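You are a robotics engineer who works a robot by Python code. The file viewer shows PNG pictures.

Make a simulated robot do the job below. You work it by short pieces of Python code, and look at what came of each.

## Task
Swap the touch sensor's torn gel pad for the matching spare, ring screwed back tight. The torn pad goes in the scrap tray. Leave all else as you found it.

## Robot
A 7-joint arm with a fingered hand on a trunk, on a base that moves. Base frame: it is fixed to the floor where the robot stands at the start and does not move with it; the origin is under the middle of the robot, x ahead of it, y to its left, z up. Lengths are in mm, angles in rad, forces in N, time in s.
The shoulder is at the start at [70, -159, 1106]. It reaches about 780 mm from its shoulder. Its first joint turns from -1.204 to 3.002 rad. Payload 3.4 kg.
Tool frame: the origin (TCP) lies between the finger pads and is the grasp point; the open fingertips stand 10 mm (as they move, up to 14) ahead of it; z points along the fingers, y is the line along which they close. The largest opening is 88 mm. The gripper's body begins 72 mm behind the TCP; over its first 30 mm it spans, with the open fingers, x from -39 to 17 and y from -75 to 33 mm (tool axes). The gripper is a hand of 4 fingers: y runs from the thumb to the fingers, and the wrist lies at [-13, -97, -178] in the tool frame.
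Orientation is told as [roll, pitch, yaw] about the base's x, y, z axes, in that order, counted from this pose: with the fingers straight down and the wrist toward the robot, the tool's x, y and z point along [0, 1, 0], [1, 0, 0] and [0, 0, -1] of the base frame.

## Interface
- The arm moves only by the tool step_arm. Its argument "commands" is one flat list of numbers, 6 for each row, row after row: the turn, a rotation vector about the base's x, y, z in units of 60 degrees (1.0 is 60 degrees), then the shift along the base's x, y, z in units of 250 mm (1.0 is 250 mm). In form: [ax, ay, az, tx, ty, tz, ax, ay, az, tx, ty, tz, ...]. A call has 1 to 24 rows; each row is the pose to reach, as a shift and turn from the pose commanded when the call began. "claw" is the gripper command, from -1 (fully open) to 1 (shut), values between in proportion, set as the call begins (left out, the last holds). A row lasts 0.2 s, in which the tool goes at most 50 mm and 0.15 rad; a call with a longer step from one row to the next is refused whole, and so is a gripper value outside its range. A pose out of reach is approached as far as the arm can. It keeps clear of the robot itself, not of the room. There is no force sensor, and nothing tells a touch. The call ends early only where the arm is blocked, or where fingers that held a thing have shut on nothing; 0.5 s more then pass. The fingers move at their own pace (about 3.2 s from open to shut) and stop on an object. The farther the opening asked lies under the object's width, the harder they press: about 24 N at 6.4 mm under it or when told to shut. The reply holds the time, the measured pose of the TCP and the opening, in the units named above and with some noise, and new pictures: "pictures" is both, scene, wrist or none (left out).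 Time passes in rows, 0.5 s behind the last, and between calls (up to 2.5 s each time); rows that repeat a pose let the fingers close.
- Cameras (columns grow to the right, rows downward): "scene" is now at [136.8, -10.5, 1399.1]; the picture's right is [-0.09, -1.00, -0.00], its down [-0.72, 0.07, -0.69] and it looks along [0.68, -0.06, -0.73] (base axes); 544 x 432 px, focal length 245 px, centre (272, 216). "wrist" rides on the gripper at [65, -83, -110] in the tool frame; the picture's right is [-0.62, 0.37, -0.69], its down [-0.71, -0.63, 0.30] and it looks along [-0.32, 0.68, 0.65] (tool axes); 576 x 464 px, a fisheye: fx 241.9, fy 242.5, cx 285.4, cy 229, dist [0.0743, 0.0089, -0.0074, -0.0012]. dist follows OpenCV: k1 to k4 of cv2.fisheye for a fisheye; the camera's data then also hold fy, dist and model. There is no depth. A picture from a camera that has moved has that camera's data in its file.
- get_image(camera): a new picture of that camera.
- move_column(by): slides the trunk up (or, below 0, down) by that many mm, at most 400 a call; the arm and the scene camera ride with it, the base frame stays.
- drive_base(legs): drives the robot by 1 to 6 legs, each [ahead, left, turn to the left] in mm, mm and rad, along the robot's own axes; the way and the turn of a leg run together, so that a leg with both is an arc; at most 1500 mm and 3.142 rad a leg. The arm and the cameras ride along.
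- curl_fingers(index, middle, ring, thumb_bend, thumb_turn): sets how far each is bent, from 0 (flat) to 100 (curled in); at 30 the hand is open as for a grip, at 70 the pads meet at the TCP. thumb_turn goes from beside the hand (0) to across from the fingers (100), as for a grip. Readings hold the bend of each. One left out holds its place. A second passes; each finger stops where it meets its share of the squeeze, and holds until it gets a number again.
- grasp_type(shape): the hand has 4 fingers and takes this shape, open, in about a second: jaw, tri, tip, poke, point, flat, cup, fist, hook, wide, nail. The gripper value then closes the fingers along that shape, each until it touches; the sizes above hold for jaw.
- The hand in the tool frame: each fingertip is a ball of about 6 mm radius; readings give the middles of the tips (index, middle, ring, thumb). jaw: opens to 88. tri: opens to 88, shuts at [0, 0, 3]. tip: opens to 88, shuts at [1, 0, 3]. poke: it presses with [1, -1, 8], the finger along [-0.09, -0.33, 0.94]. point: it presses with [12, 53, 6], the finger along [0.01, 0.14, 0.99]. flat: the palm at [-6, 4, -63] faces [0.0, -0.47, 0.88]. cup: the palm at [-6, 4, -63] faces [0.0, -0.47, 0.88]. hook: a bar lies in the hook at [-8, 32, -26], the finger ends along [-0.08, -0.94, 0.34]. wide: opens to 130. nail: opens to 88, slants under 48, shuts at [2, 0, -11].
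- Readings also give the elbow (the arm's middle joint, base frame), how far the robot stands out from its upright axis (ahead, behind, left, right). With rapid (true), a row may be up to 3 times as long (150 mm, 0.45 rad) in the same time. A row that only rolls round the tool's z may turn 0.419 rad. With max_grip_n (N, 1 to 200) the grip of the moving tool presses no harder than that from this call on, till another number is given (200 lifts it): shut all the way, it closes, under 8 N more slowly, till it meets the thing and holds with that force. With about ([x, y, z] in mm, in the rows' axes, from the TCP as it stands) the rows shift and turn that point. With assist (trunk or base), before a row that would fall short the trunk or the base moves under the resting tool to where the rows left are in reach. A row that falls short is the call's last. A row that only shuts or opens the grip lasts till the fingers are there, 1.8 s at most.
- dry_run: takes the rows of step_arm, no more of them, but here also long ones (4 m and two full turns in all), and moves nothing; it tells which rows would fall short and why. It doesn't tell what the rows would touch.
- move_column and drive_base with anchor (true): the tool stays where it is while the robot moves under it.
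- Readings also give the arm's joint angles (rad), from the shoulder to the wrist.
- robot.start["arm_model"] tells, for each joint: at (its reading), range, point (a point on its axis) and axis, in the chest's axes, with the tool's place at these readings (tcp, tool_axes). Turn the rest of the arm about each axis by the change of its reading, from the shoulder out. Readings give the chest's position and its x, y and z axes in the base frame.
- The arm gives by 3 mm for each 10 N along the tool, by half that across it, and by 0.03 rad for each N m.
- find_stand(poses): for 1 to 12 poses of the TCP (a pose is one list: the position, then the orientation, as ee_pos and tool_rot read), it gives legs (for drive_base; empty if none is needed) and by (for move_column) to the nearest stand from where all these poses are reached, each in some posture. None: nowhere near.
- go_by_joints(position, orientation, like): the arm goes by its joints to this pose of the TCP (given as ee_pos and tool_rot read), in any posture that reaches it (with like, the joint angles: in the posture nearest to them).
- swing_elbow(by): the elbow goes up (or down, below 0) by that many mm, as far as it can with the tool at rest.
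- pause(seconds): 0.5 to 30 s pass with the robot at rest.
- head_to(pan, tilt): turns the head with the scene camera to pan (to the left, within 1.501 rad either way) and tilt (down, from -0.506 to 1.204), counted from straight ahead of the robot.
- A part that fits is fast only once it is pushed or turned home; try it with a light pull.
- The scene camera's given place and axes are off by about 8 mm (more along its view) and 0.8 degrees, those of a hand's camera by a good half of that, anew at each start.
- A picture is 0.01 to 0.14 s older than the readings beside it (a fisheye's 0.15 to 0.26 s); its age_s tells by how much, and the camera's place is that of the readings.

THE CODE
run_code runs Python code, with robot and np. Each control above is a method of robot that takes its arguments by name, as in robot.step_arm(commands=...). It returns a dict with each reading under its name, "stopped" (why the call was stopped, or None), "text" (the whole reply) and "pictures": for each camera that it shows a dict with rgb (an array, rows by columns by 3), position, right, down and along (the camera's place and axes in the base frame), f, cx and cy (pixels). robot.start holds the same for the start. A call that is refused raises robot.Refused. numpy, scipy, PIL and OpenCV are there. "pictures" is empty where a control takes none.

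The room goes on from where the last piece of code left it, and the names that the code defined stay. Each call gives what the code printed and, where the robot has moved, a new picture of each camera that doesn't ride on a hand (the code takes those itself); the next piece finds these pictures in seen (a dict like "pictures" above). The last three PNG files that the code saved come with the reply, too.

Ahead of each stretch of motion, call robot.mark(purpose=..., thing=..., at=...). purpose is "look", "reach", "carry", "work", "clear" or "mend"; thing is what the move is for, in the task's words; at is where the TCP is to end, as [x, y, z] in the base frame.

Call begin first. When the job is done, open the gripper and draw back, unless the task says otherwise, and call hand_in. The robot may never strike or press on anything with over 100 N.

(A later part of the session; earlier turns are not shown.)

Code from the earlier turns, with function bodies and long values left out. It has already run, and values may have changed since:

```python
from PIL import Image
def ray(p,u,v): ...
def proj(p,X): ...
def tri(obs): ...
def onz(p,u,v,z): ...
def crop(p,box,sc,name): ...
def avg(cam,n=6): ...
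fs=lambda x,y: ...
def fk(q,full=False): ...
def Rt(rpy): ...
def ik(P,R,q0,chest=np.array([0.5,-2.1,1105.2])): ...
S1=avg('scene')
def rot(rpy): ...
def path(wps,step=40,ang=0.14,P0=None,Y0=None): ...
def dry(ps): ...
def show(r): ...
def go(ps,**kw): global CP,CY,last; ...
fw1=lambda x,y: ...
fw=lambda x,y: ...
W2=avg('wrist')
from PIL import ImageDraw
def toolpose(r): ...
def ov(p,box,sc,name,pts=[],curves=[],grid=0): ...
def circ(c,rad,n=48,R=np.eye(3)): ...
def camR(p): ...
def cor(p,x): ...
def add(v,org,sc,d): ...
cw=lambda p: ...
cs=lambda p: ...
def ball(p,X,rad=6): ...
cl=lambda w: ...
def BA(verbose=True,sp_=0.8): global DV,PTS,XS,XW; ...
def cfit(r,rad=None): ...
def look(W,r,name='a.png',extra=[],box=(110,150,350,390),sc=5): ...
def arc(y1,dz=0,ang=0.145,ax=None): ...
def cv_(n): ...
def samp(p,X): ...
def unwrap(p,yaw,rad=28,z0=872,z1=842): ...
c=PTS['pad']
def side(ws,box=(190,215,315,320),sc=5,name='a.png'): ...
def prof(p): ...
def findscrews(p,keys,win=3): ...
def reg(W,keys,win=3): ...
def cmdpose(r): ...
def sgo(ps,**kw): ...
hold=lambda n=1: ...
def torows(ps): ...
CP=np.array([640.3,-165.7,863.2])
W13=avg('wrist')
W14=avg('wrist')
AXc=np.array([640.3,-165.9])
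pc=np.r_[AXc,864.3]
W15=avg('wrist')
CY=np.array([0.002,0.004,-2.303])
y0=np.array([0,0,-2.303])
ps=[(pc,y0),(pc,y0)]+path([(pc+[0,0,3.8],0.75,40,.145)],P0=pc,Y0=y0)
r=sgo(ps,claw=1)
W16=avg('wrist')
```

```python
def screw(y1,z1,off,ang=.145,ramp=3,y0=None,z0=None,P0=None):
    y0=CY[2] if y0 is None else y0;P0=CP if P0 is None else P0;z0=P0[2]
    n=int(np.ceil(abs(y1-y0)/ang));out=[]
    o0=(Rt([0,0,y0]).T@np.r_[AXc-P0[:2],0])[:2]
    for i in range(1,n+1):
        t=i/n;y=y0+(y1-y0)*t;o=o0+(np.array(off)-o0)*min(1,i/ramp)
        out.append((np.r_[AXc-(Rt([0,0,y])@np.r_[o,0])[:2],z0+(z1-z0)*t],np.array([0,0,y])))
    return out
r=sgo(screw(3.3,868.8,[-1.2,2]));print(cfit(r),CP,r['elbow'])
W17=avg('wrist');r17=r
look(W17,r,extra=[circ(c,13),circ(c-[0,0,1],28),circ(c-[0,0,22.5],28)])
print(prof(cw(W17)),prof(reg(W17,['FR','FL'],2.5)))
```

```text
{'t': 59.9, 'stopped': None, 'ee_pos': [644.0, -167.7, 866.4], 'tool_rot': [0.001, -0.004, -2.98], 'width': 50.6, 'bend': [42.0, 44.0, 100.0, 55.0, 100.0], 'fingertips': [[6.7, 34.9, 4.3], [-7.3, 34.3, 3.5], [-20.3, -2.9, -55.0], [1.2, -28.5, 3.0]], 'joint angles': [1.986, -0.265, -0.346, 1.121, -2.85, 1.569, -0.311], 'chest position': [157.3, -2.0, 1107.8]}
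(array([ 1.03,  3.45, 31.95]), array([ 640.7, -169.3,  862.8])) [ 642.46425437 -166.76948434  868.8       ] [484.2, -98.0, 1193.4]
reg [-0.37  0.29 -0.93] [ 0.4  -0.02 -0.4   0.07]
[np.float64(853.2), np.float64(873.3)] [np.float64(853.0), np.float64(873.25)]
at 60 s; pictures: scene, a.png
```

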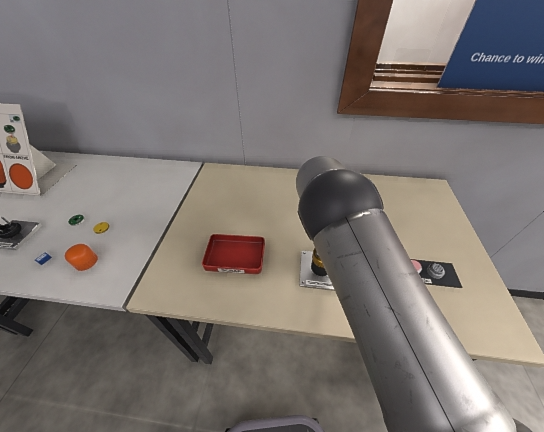

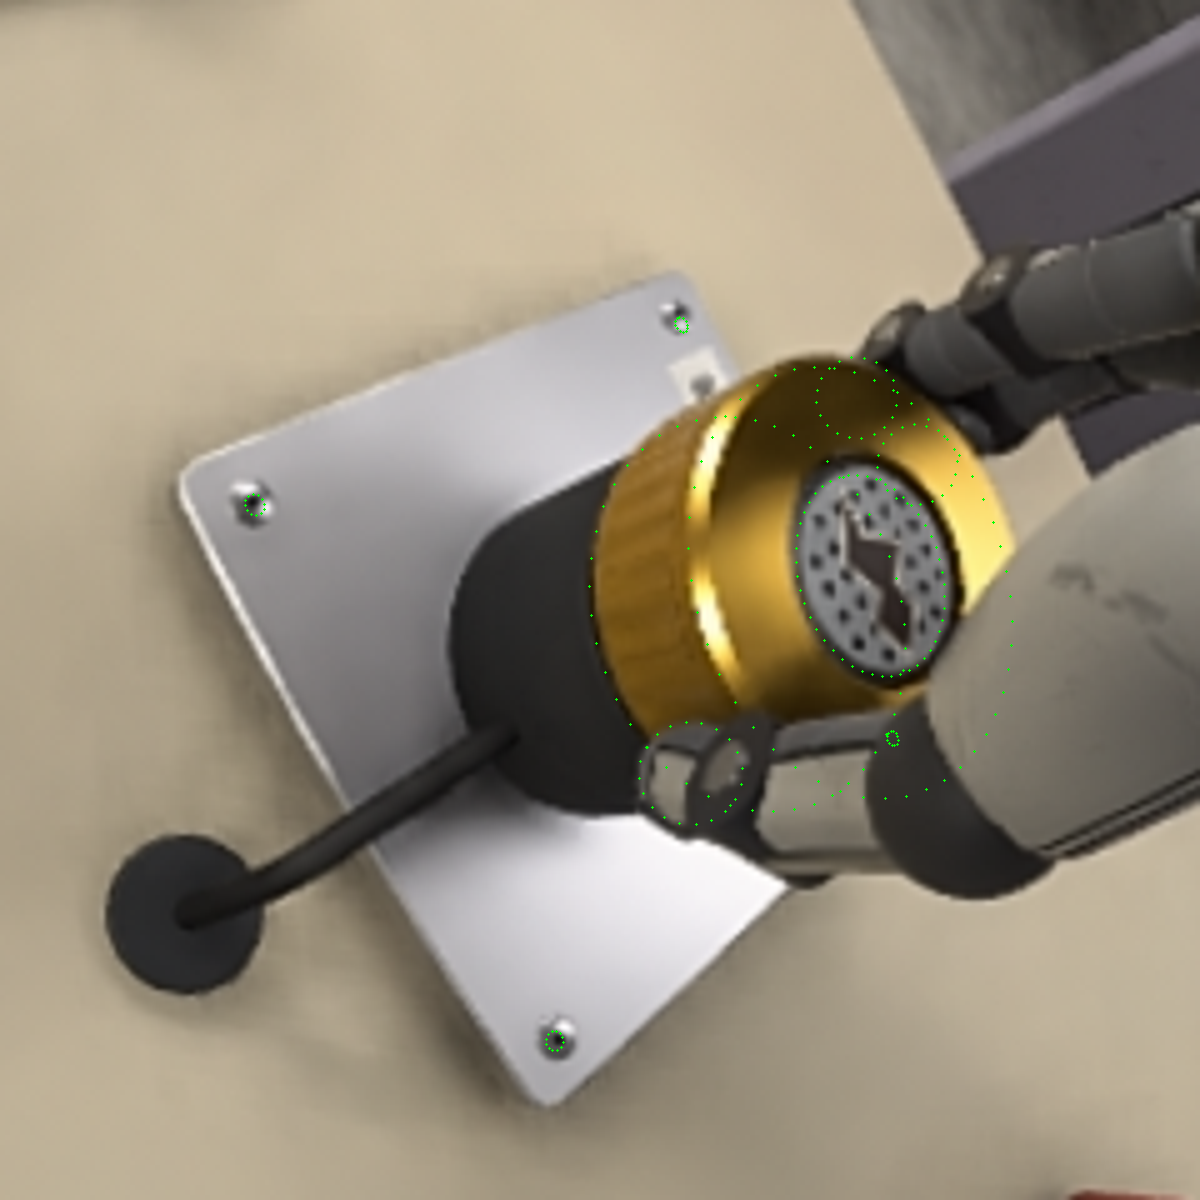

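```python
pc=np.r_[AXc,865.6]
for an in(.26,.275,.29,.32,.35):
    ps=[(np.r_[CP[:2],865.8],CY.copy()),(pc,CY.copy())]+path([(pc,-2.3)],ang=an,P0=pc)
    print(an,len(ps),dry(ps)[:150])
print([l for l in last['text'].split('\n') if 'allow' in l])
```

```text
0.26 24 would fall short: row 16 (row 16: the arm would meet the robot's body; short by 0.0 mm and 0.052 rad; another posture of the arm reaches the last pose
0.275 23 would fall short: row 16 (row 16: the arm would meet the robot's body; short by 0.0 mm and 0.262 rad; another posture of the arm reaches the last pose
0.29 22 would fall short: row 15 (row 15: the arm would meet the robot's body; short by 1.0 mm and 0.122 rad; another posture of the arm reaches the last pose
0.32 20 every row is in reach
0.35 18 would fall short: row 13 (row 13: the arm would meet the robot's body; short by 1.0 mm and 0.332 rad; another posture of the arm reaches the last pose
["joints allow a turn about the tool's z of: [3.142, -0.175]"]
at 60 s; pictures: scene
```

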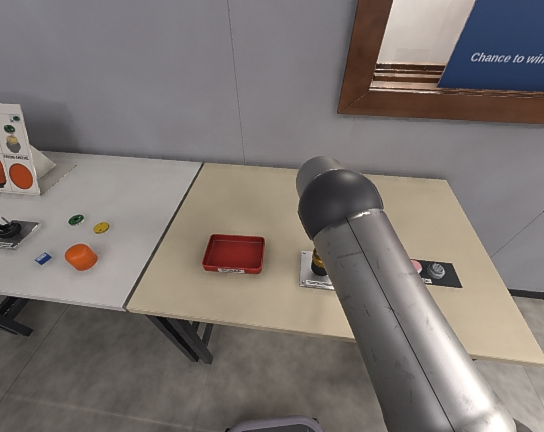

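```python
robot.mark(purpose='reach',thing='ring of the touch sensor',at=[640,-166,866])
ps=[(np.r_[CP[:2],865.8],CY.copy()),(pc,CY.copy())]+path([(pc,0.0)],ang=.3,P0=pc)
r=sgo(ps,claw=cl(78));print(r['elbow'])
W18=avg('wrist');r18=r
print(prof(cw(W18)),prof(reg(W18,['NR','NL','FL'],2.5)))
robot.mark(purpose='work',thing='ring of the touch sensor',at=[640,-166,869])
r=sgo(hold(2)+path([(pc+[0,0,3.6],1.6,40,.145)]),claw=1);print(cfit(r),CP,r['elbow'])
W19=avg('wrist');r19=r
look(W19,r,extra=[circ(c,13),circ(c-[0,0,1],28),circ(c-[0,0,22.5],28)])
print(prof(cw(W19)),prof(reg(W19,['NR','NL','FR'],2.5)))
```

```text
{'t': 63.1, 'stopped': None, 'ee_pos': [640.1, -166.0, 866.7], 'tool_rot': [0.003, 0.002, -0.002], 'width': 80.8, 'bend': [35.0, 34.0, 95.0, 33.0, 97.0], 'fingertips': [[7.8, 42.0, 4.8], [-6.7, 45.5, 4.0], [-21.6, -5.8, -47.8], [-0.1, -45.1, 2.5]], 'joint angles': [2.447, -0.229, -0.188, 2.142, -0.628, 0.414, 0.77], 'chest position': [157.0, 0.1, 1107.9]}
[421.8, -101.0, 1299.4]
reg [-0.76 -1.11 -0.18] [ 0.44 -0.28 -0.35  0.2  -0.08  0.12]
[np.float64(853.5), np.float64(873.25)] [np.float64(853.45), np.float64(873.3)]
{'t': 68.3, 'stopped': None, 'ee_pos': [640.6, -166.7, 867.7], 'tool_rot': [0.004, -0.003, 1.597], 'width': 50.0, 'bend': [43.0, 46.0, 100.0, 55.0, 99.0], 'fingertips': [[6.1, 35.0, 4.8], [-8.0, 32.1, 3.8], [-20.7, -4.3, -55.2], [1.3, -29.7, 2.9]], 'joint angles': [2.229, 0.086, -0.243, 1.56, -2.248, 1.089, 0.71], 'chest position': [156.3, -1.5, 1107.4]}
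(array([ 5.43,  2.52, 32.49]), array([ 635.1, -164.3,  863.9])) [ 640.3 -165.9  869.2] [462.8, -190.7, 1257.6]
reg [-0.89  0.47 -0.28] [-0.07 -0.13 -0.    0.15  0.04 -0.05]
[np.float64(856.95), np.float64(865.75)] [np.float64(856.3), np.float64(865.3)]
at 68 s; pictures: scene, a.png
```

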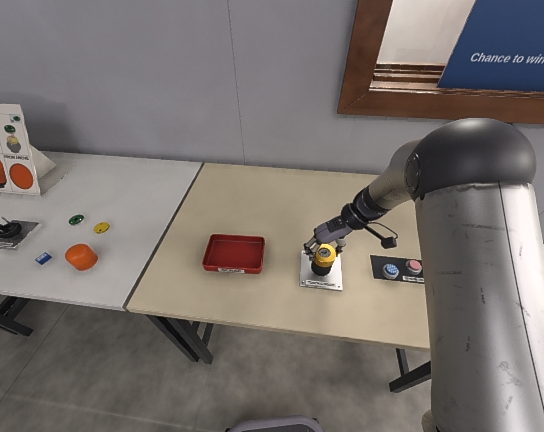

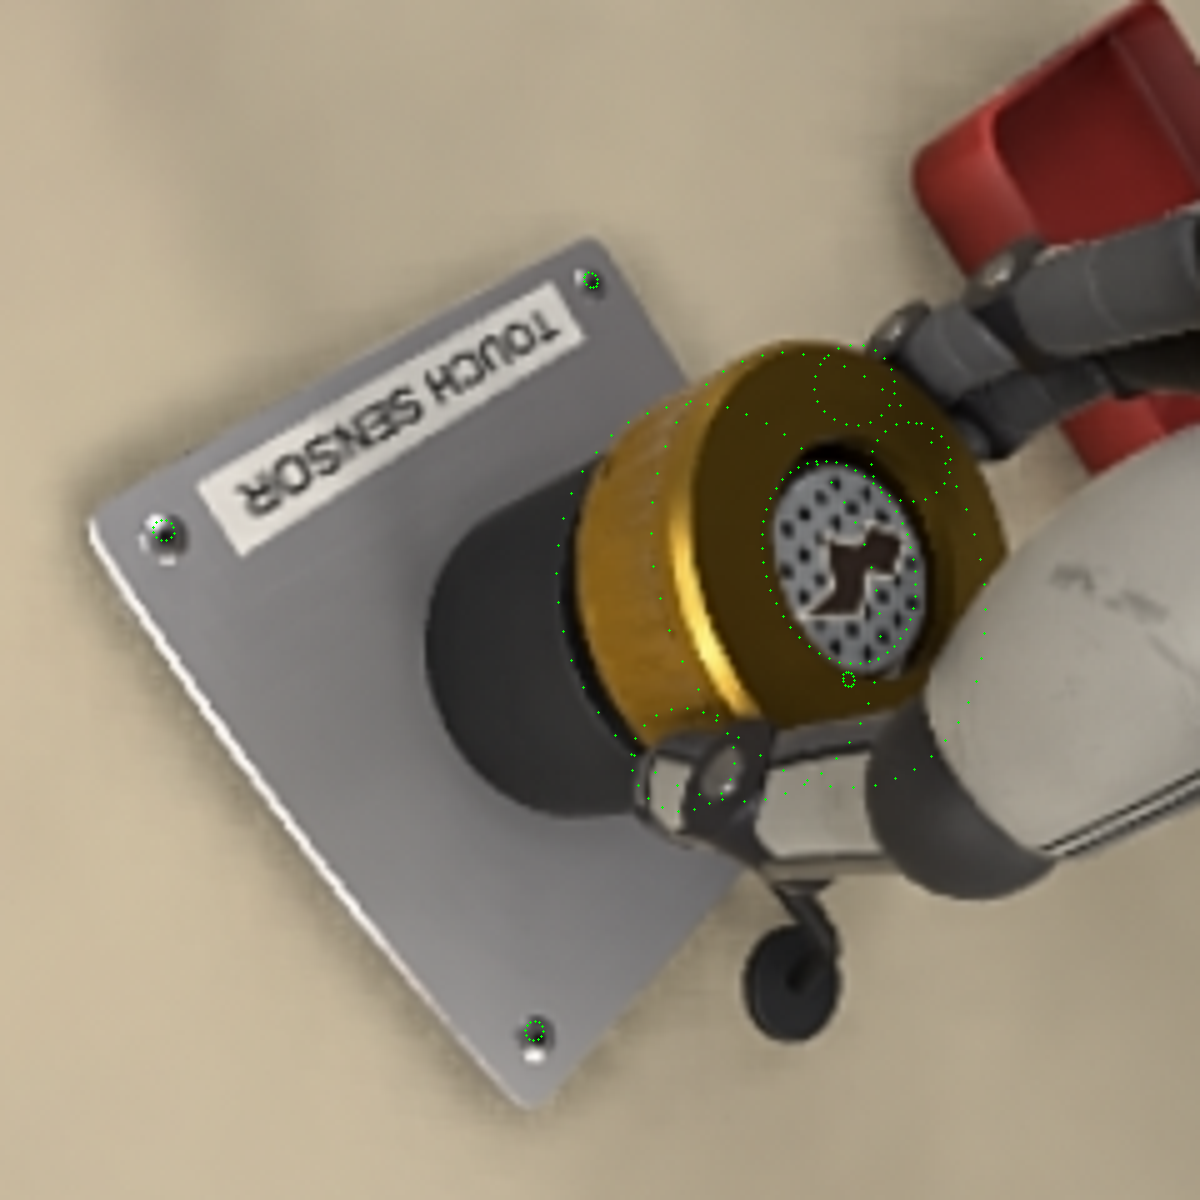

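```python
robot.mark(purpose='carry',thing='ring of the touch sensor',at=[545,-268,811])
r=sgo(path([(CP+[0,0,12],1.6,4),(CP+[0,0,36],1.6,8)]))
W20=avg('wrist');r20=r;S20=avg('scene')
look(W20,r,extra=[circ(c,13)])
crop(S20,(290,200,370,300),10,'c.png')
```

```text
{'t': 70.0, 'stopped': None, 'ee_pos': [639.9, -164.9, 904.4], 'tool_rot': [0.004, -0.005, 1.597], 'width': 49.4, 'bend': [43.0, 46.0, 100.0, 55.0, 99.0], 'fingertips': [[6.2, 34.1, 5.0], [-7.2, 32.4, 4.3], [-20.7, -4.3, -55.2], [0.6, -29.9, 2.4]], 'joint angles': [2.32, 0.07, -0.255, 1.587, -2.278, 1.136, 0.764], 'chest position': [155.5, -0.9, 1107.2]}
at 70 s; pictures: scene, a.png, c.png
```

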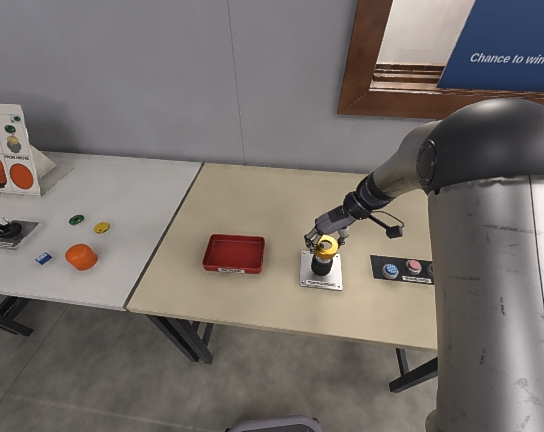

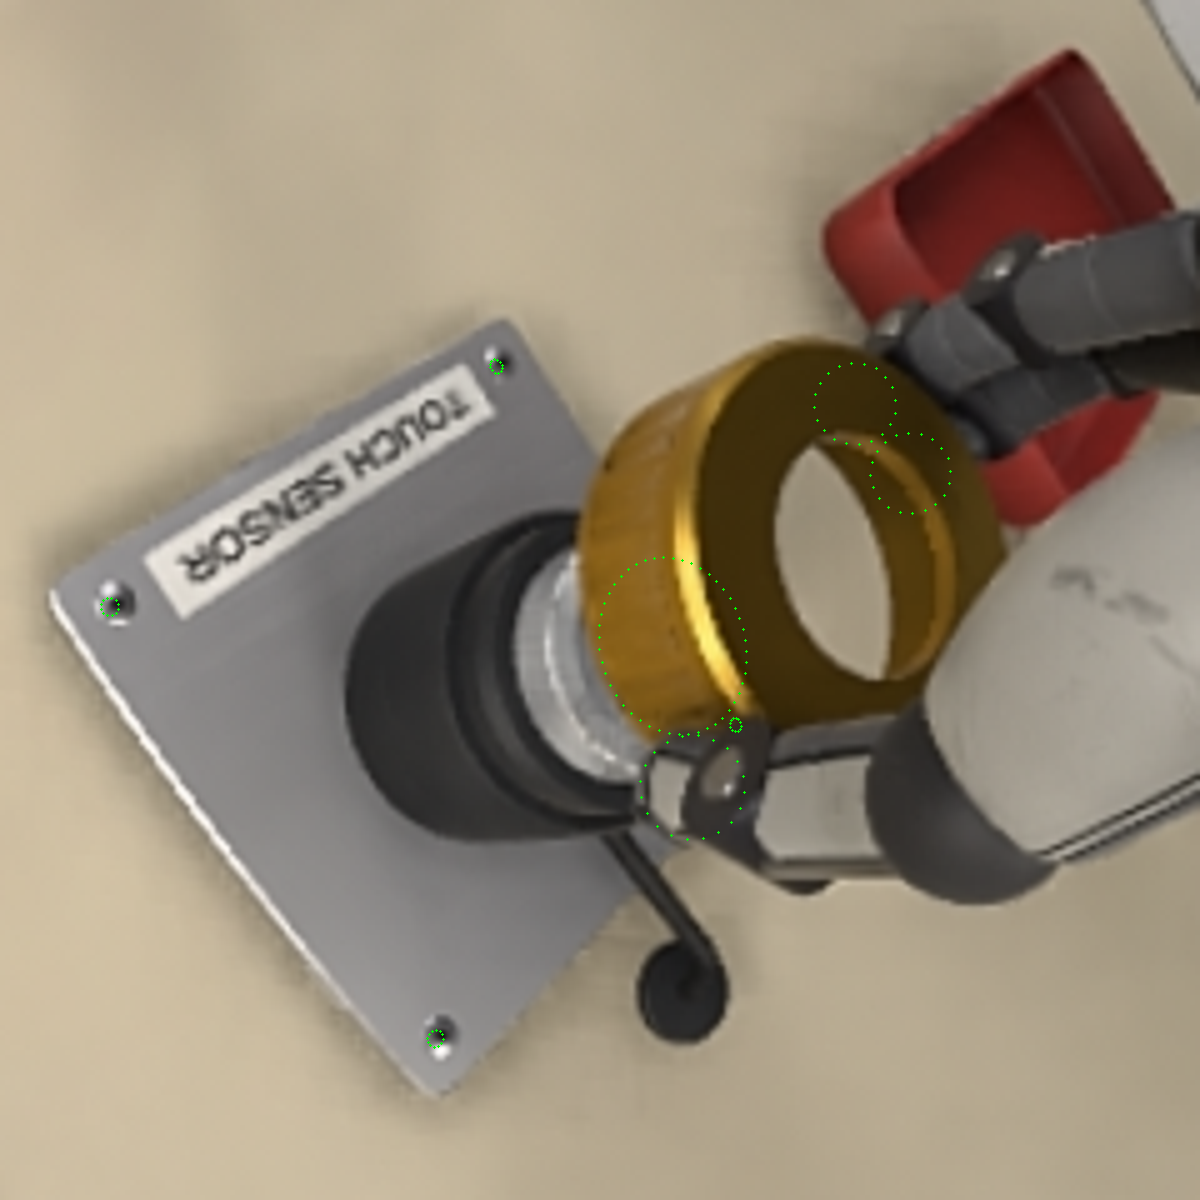

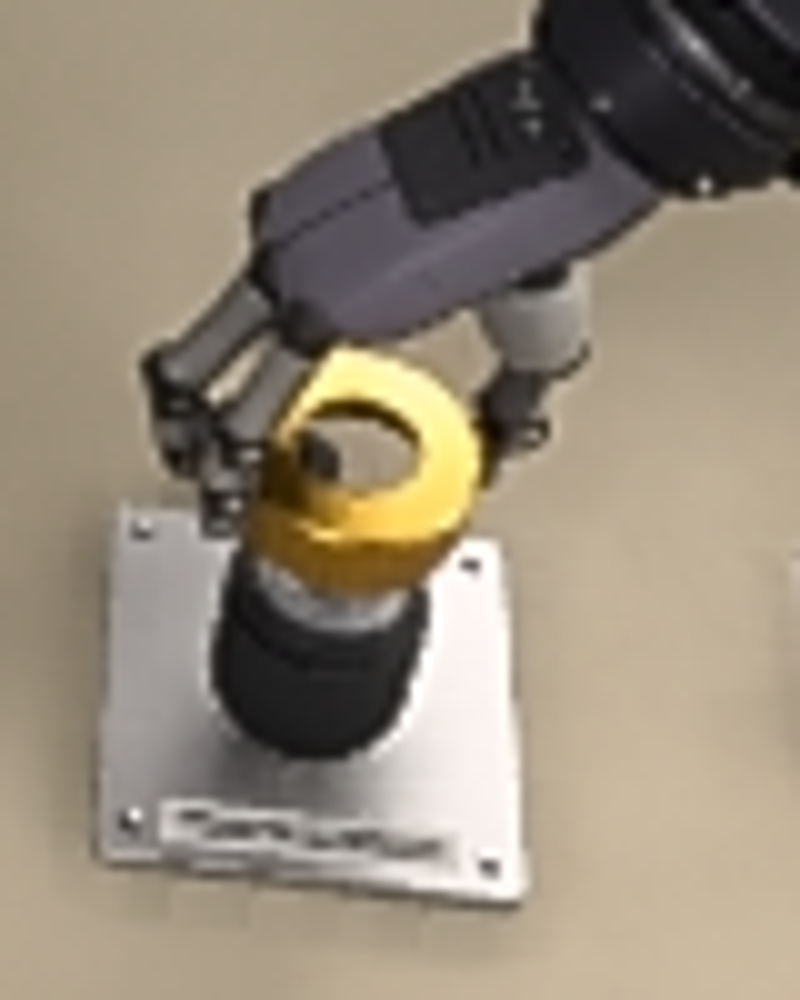

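```python
RP=np.array([545,-268.])
ps=path([([580,-230,903],1.2,30),([552,-260,875],0.95,25),([*RP,835],0.9,20),([*RP,818],0.9,9),([*RP,812],0.9,3)])
r=sgo(ps);print(r['elbow'])
W21=avg('wrist');r21=r;S21=avg('scene')
look(W21,r,extra=[circ(c,13),circ([*RP,800],28)],box=(0,0,576,464),sc=2)
crop(S21,(290,220,400,330),9,'c.png')
side([W20,W21],sc=7,name='b.png')
```

```text
{'t': 72.8, 'stopped': None, 'ee_pos': [545.0, -269.4, 812.6], 'tool_rot': [0.006, -0.002, 0.9], 'width': 49.4, 'bend': [43.0, 46.0, 100.0, 55.0, 100.0], 'fingertips': [[6.2, 34.1, 5.0], [-7.2, 32.4, 4.3], [-20.7, -4.3, -55.2], [0.6, -29.9, 2.4]], 'joint angles': [2.393, 0.489, -0.421, 2.028, -1.876, 0.646, 0.422], 'chest position': [155.1, -1.3, 1107.6]}
[410.0, -303.0, 1266.9]
at 73 s; pictures: scene, a.png, c.png, b.png
```

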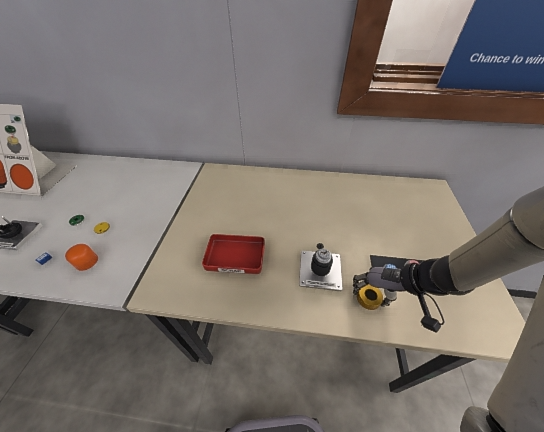

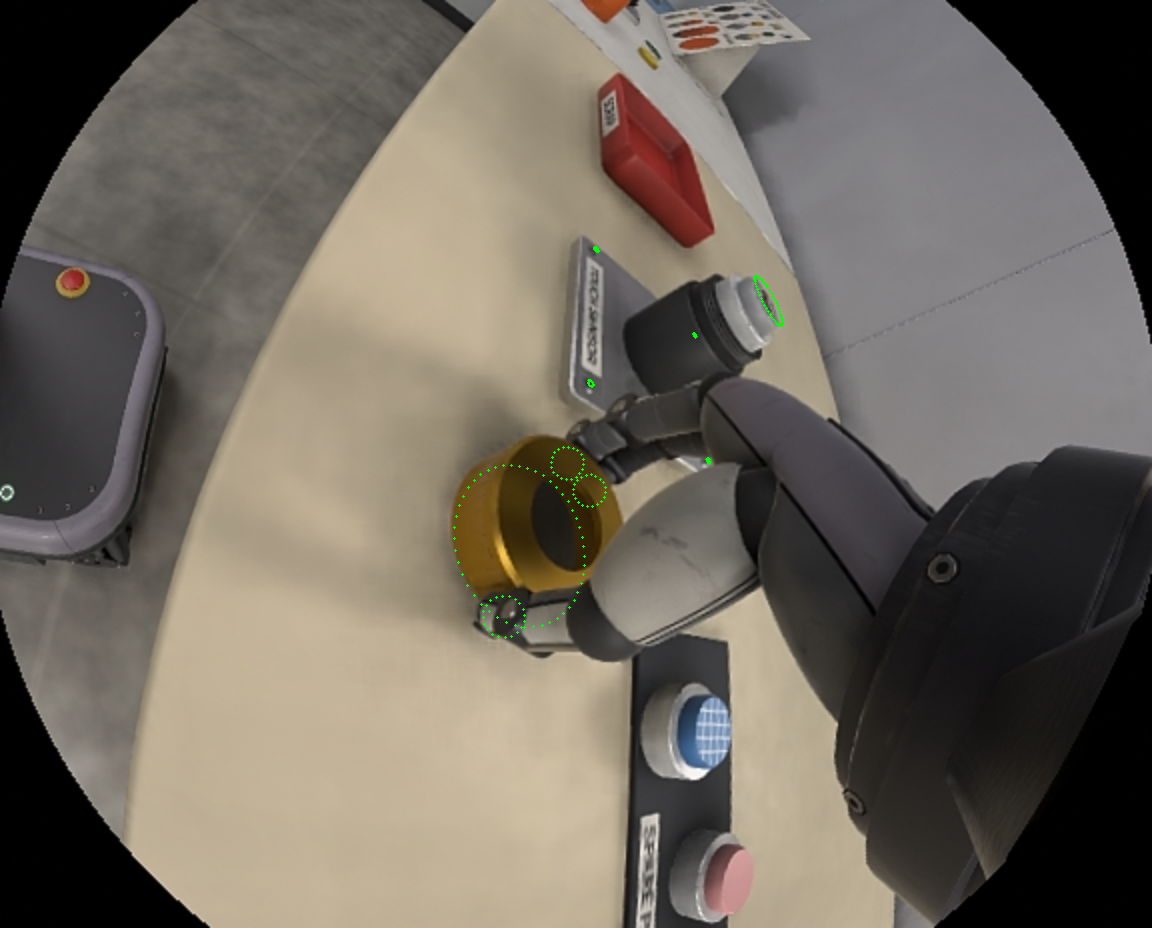

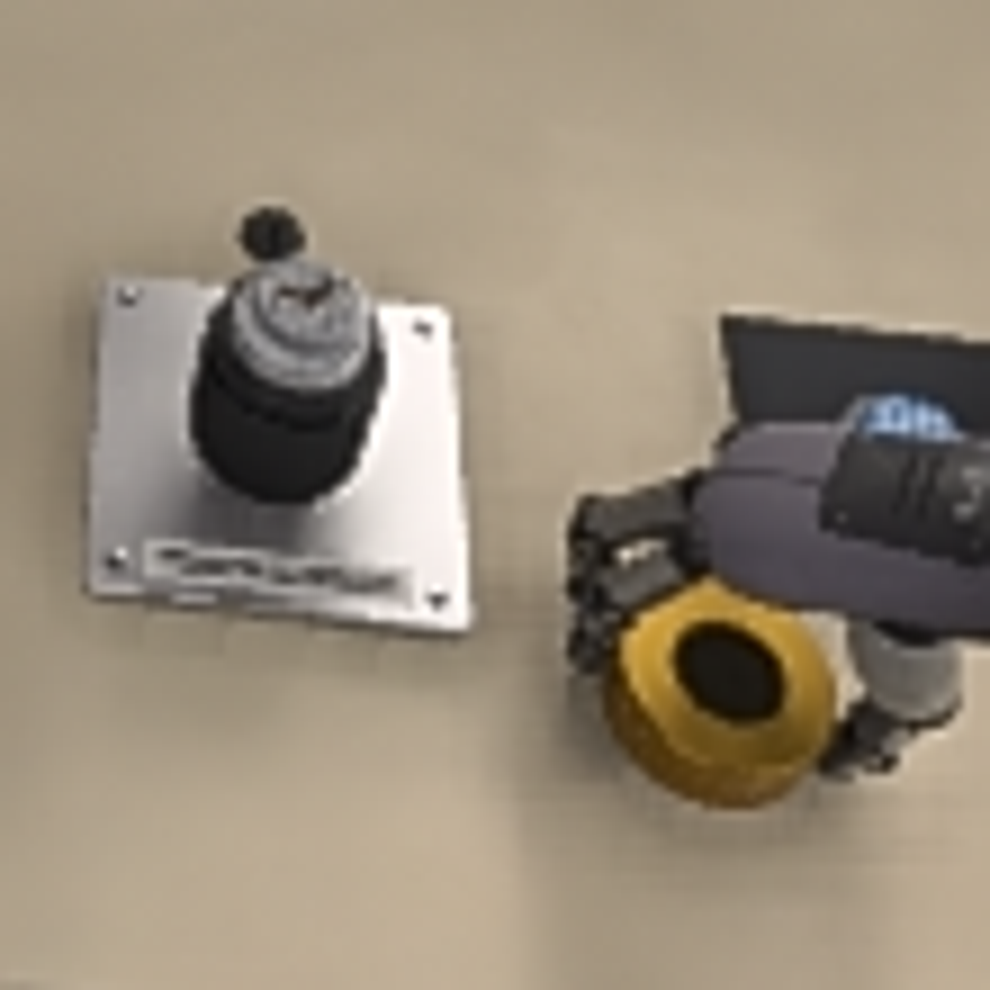

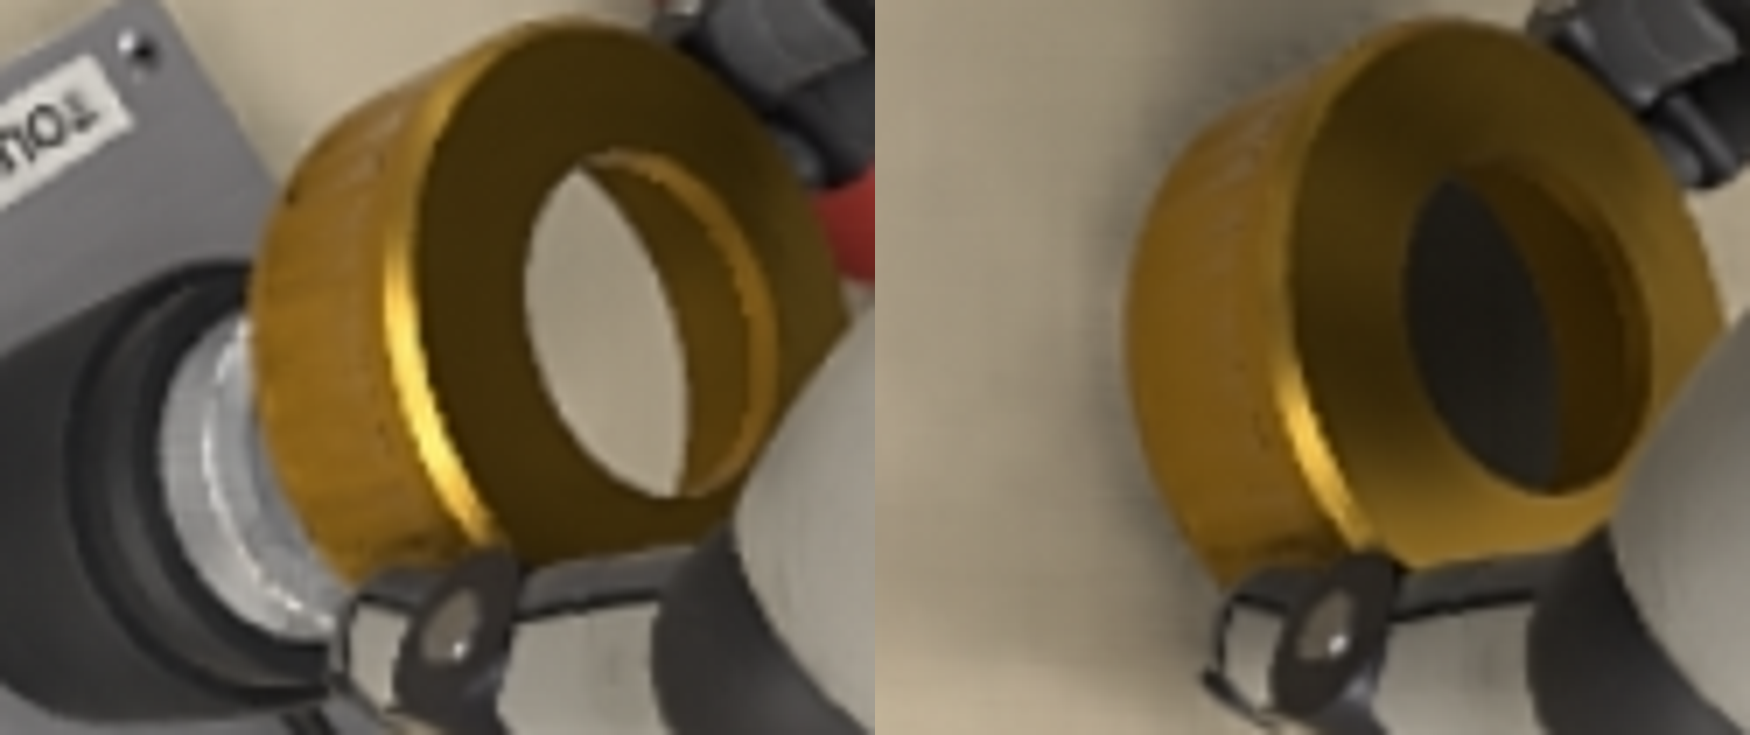

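```python
p21=reg(W21,['NL','NR'],2)
def elev(p,cen,z0,z1,w=32,res=0.08,name='a.png'):
    d=p['position'][:2]-cen[:2];d/=np.linalg.norm(d);t=np.array([-d[1],d[0]])
    S_,Z=np.meshgrid(np.arange(-w,w,res),np.arange(z1,z0,-res))
    u=samp(p,np.stack([cen[0]+S_*t[0],cen[1]+S_*t[1],Z],-1))
    im=Image.fromarray(np.clip(255*(np.clip(u,0,255)/255)**.7,0,255).astype(np.uint8));D=ImageDraw.Draw(im)
    for z in range(int(np.ceil(z0/5))*5,int(z1),5):
        y=(z1-z)/res;D.line([0,y,25,y],fill='red');D.text((28,y-5),str(z),fill='red')
    for s in range(-30,31,5):
        x=(s+w)/res;D.line([x,0,x,15],fill='red');D.text((x-5,17),str(s),fill='red')
    im.save(name)
elev(p21,c,830,890)
ov(p21,(305,130,400,205),14,'b.png',curves=[circ([*c[:2],z],rr,64) for z,rr in((874.5,13),(867,19),(858,19),(858,23),(848,26),(808,26))])
pk=PTS['pink']
ov(p21,(310,335,390,464),9,'c.png',curves=[circ([*pk[:2],z],rr,64) for z,rr in((824.3,13),(816.8,19),(802,19))])
```

```text
reg [ 0.26 -0.17  0.91] [ 0.65 -0.14 -0.45  0.09]
at 73 s; pictures: a.png, b.png, c.png
```

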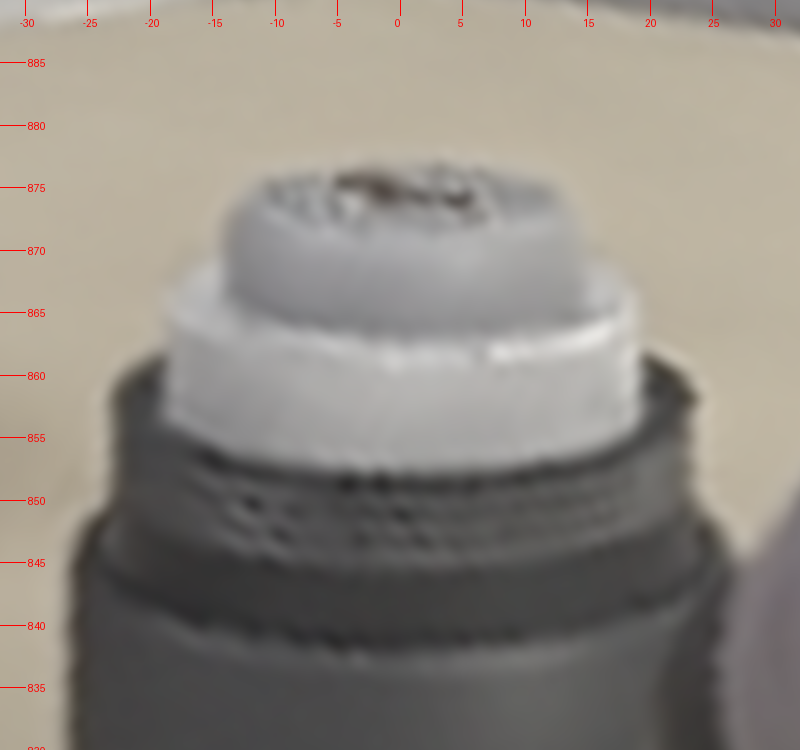

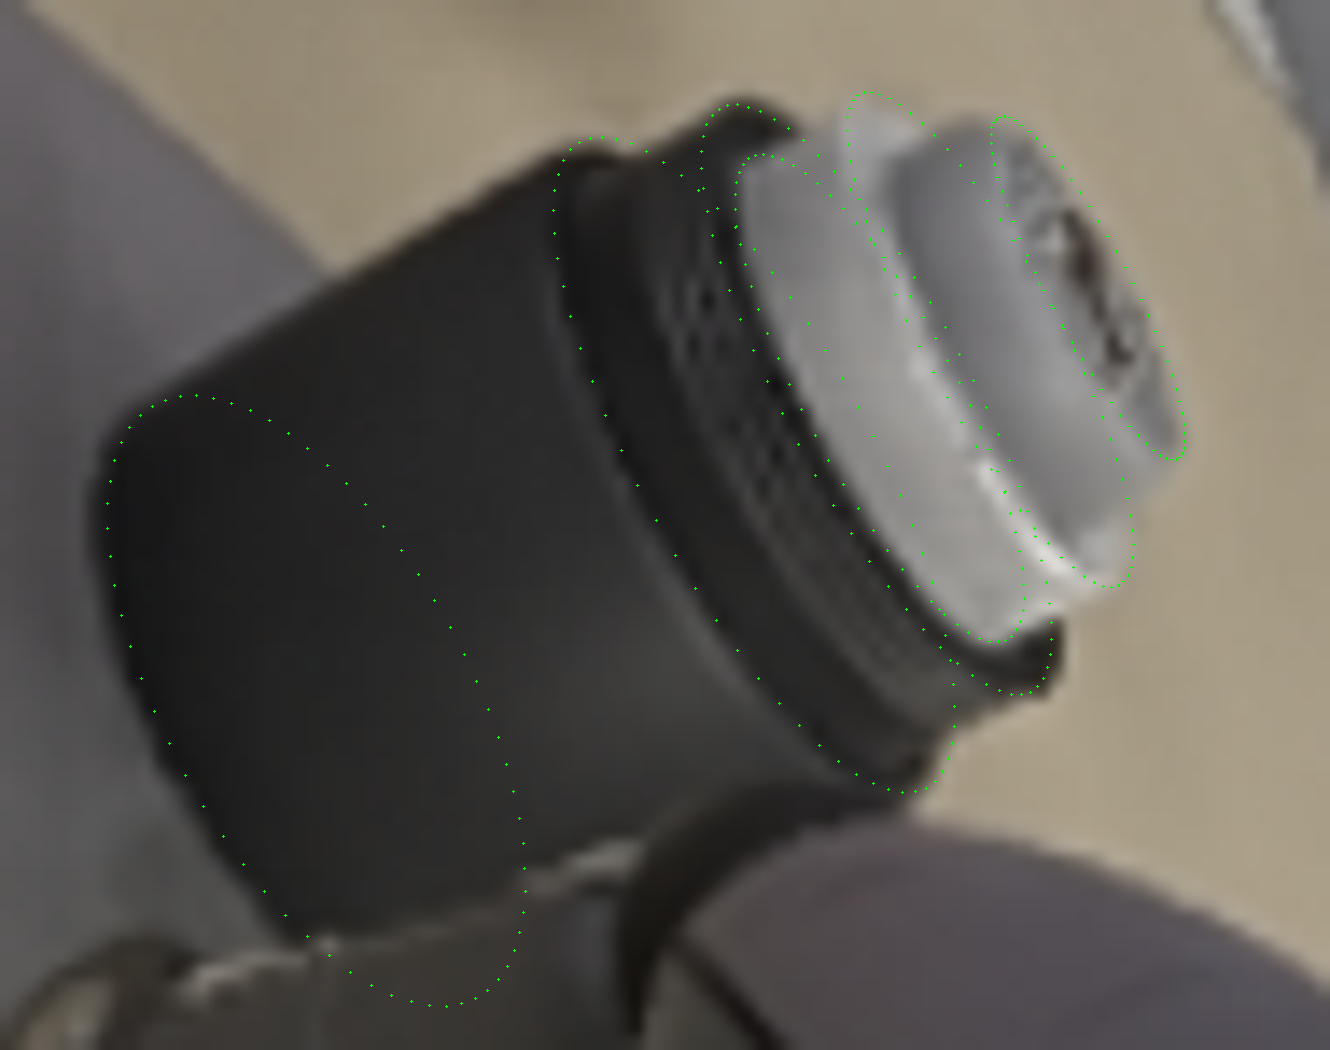

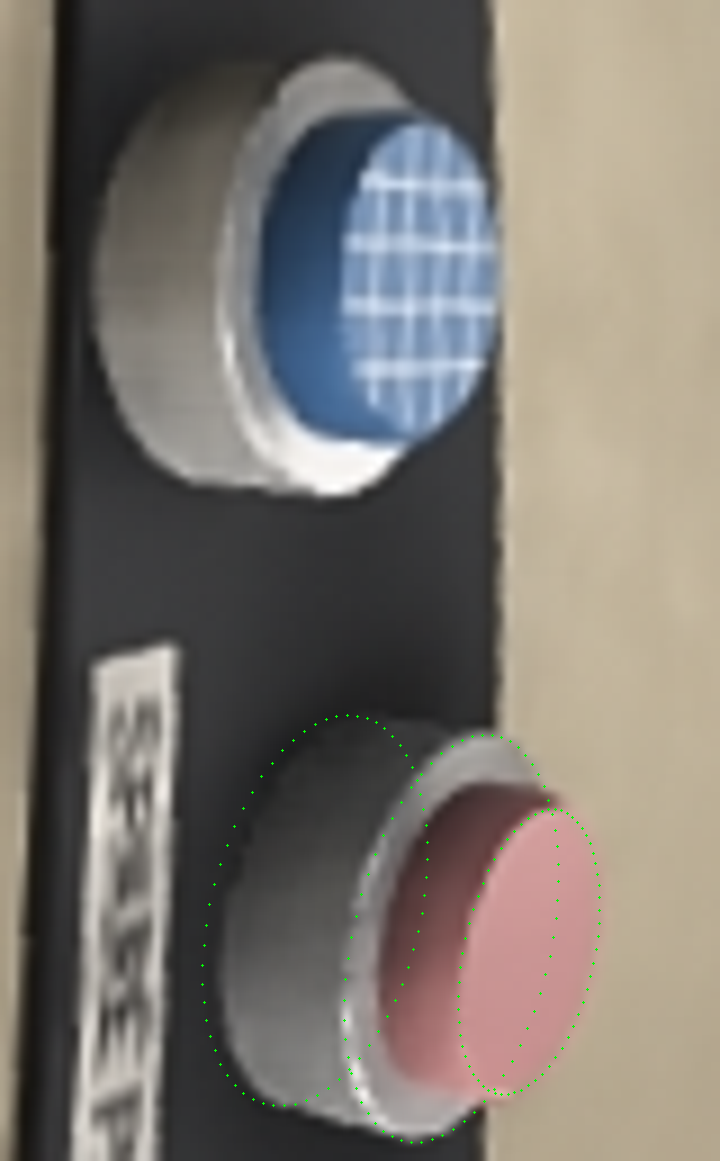

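```python
r=sgo(path([([*RP,810],0.9,2)]))
robot.mark(purpose='clear',thing='ring of the touch sensor',at=[545,-268,845])
r=sgo(hold(1)+path([([*RP,811],0.9,1),([*RP,845],0.9,14)]),claw=cl(72))
W22=avg('wrist');r22=r
robot.mark(purpose='reach',thing='torn gel pad',at=[640,-166,867])
r=sgo(path([([556,-256,885],0.9,25),([595,-215,902],0.9,30),([*AXc,895],0.9,25)]),claw=cl(54))
W23=avg('wrist');r23=r;S23=avg('scene')
look(W22,r22,name='b.png',extra=[circ([*RP,800],28)],box=(0,0,576,464),sc=2)
look(W23,r,extra=[circ(c,13),circ(c-[0,0,8],19)])
p23=reg(W23,['NL','NR','FR'],2.5)
```

```text
{'t': 73.4, 'stopped': None, 'ee_pos': [545.0, -267.3, 810.3], 'tool_rot': [0.006, -0.002, 0.9], 'width': 49.4, 'bend': [43.0, 46.0, 100.0, 55.0, 100.0], 'fingertips': [[6.2, 34.1, 5.0], [-7.2, 32.4, 4.3], [-20.7, -4.3, -55.2], [0.6, -29.9, 2.4]], 'joint angles': [2.386, 0.492, -0.415, 2.025, -1.873, 0.642, 0.417], 'chest position': [155.0, -1.4, 1107.6]}
{'t': 76.8, 'stopped': None, 'ee_pos': [543.7, -266.1, 845.4], 'tool_rot': [0.006, -0.002, 0.9], 'width': 74.0, 'bend': [37.0, 37.0, 95.0, 36.0, 98.0], 'fingertips': [[7.4, 41.8, 2.7], [-7.2, 41.8, 4.3], [-20.6, -6.3, -47.1], [0.1, -43.4, 3.0]], 'joint angles': [2.484, 0.4, -0.478, 2.072, -1.913, 0.702, 0.508], 'chest position': [155.0, -1.3, 1107.6]}
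{'t': 78.9, 'stopped': None, 'ee_pos': [639.7, -164.8, 894.5], 'tool_rot': [0.006, -0.001, 0.9], 'width': 55.3, 'bend': [45.0, 45.0, 95.0, 44.0, 99.0], 'fingertips': [[7.1, 33.1, 2.9], [-7.2, 32.8, 3.0], [-21.2, -6.0, -46.1], [0.0, -33.5, 3.1]], 'joint angles': [2.463, 0.091, -0.225, 1.911, -1.862, 0.681, 0.927], 'chest position': [155.1, -0.9, 1106.7]}
reg [-0.17 -0.33  0.47] [-0.22  0.19 -0.08 -0.43  0.37  0.34]
at 79 s; pictures: scene, b.png, a.png
```

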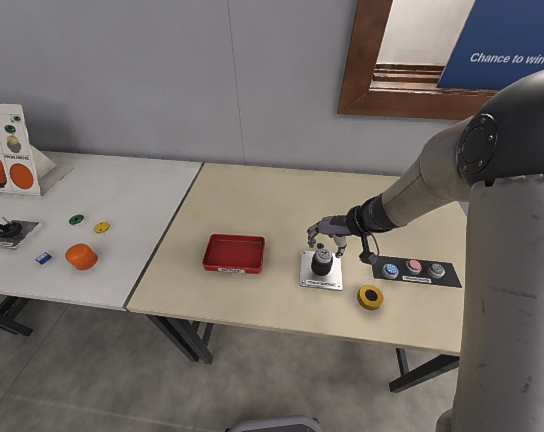

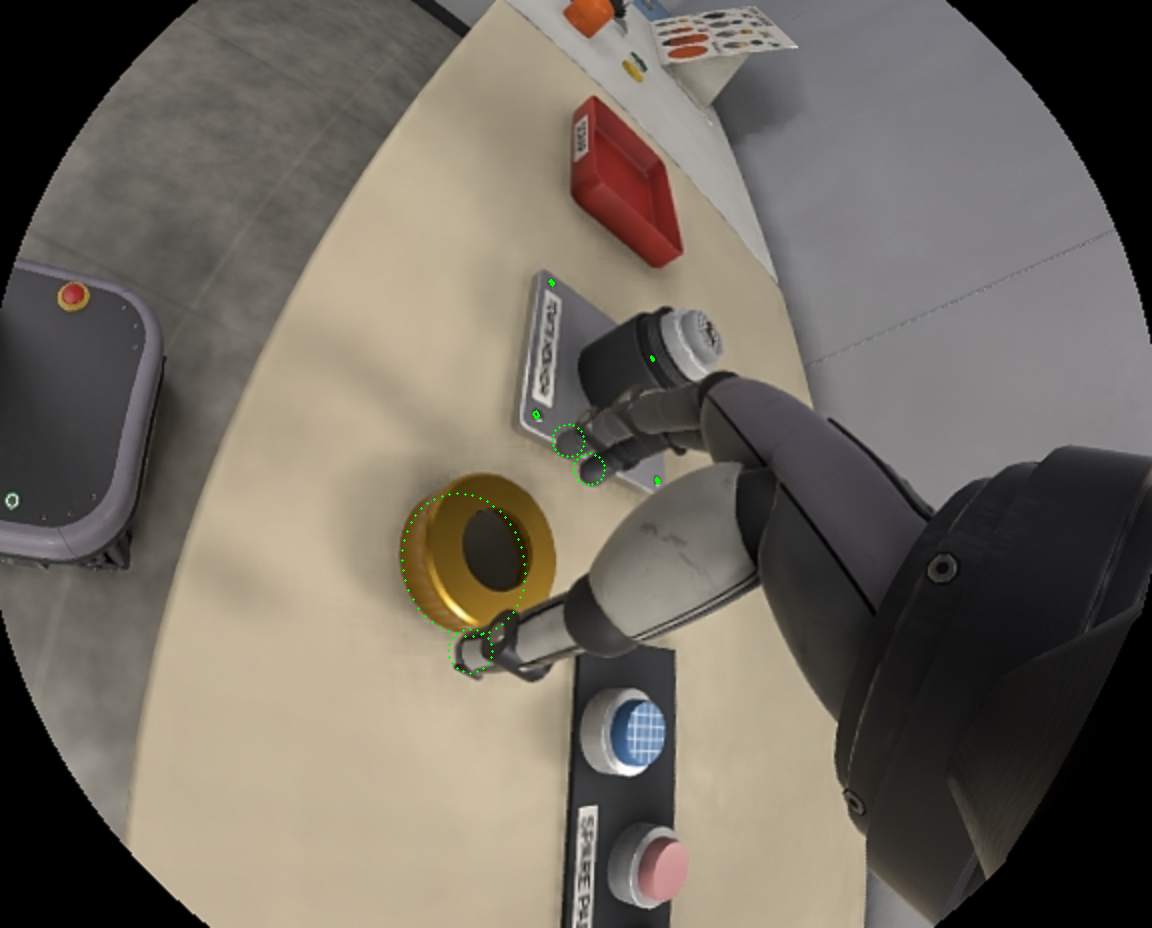

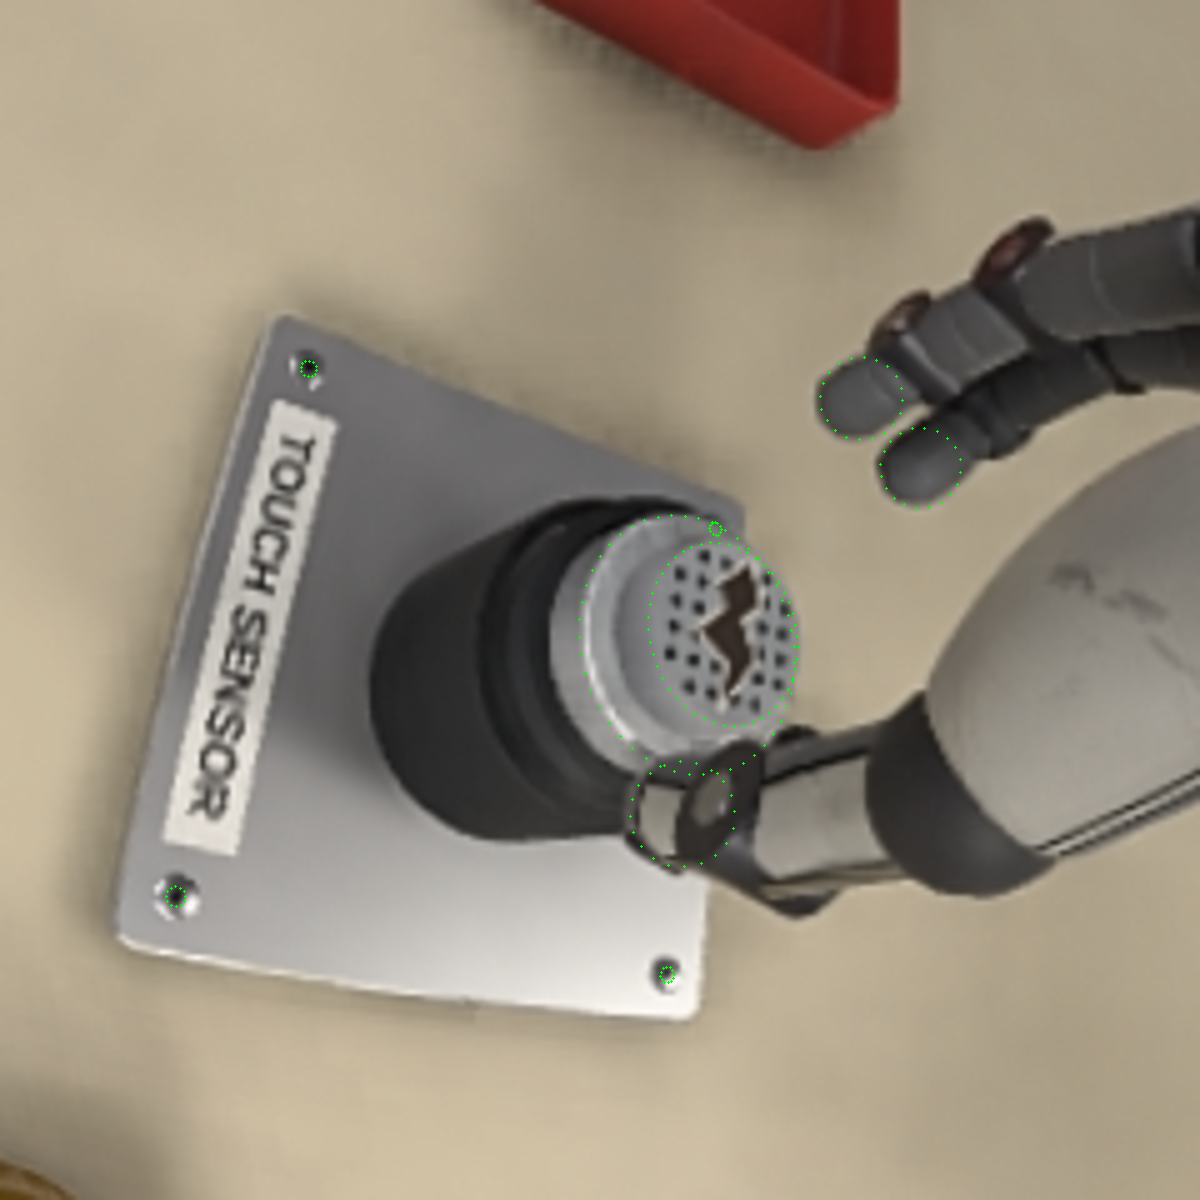

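```python
for a,b in(((160,120),(224,79)),((420,133),(338,257)),((399,292),(166,320))):
    print(tri([(cs(S1),180+a[0]/5,210+a[1]/5),(cw(W2),b[0]/2-.5,b[1]/2-.5)]))
g=np.array([640.7,-166.6])
r=sgo(path([([*g,875],0.9,10),([*g,867],0.9,4)]))
W24=avg('wrist');r24=r
r=sgo(hold(2),claw=1,max_grip_n=12);print(cfit(r))
W25=avg('wrist');r25=r;S25=avg('scene')
look(W25,r,extra=[circ(c,13),circ(c-[0,0,8],19)])
p25=reg(W25,['NL','NR','FR'],2.5)
crop(S25,(290,200,370,300),10,'c.png')
```

```text
(array([764.4, 129.4, 832.4]), [0.2, 0.2])
(array([735.1, -20.5, 838. ]), [0.4, 0.4])
(array([640.4,  -2.1, 830.2]), [1.8, 1.8])
{'t': 80.3, 'stopped': None, 'ee_pos': [640.1, -166.0, 866.8], 'tool_rot': [0.006, -0.002, 0.9], 'width': 55.3, 'bend': [45.0, 45.0, 95.0, 44.0, 99.0], 'fingertips': [[7.1, 33.1, 2.9], [-7.2, 32.8, 3.0], [-21.2, -6.0, -46.1], [0.0, -33.5, 3.1]], 'joint angles': [2.386, 0.131, -0.197, 1.89, -1.806, 0.641, 0.838], 'chest position': [155.4, -0.9, 1106.7]}
{'t': 81.9, 'stopped': None, 'ee_pos': [641.2, -165.3, 867.8], 'tool_rot': [0.005, -0.004, 0.9], 'width': 33.4, 'bend': [56.0, 55.0, 98.0, 54.0, 100.0], 'fingertips': [[7.2, 20.9, 3.3], [-6.9, 23.2, 2.8], [-21.9, -4.5, -51.0], [-0.2, -22.7, 1.5]], 'joint angles': [2.391, 0.129, -0.199, 1.89, -1.81, 0.642, 0.841], 'chest position': [154.2, -0.6, 1107.0]}
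(array([-3.4 ,  0.27, 23.19]), array([ 644. , -167.2,  865.3]))
reg [ 0.45  0.98 -0.12] [-0.24  0.23  0.02 -0.51  0.28  0.3 ]
at 82 s; pictures: scene, a.png, c.png
```

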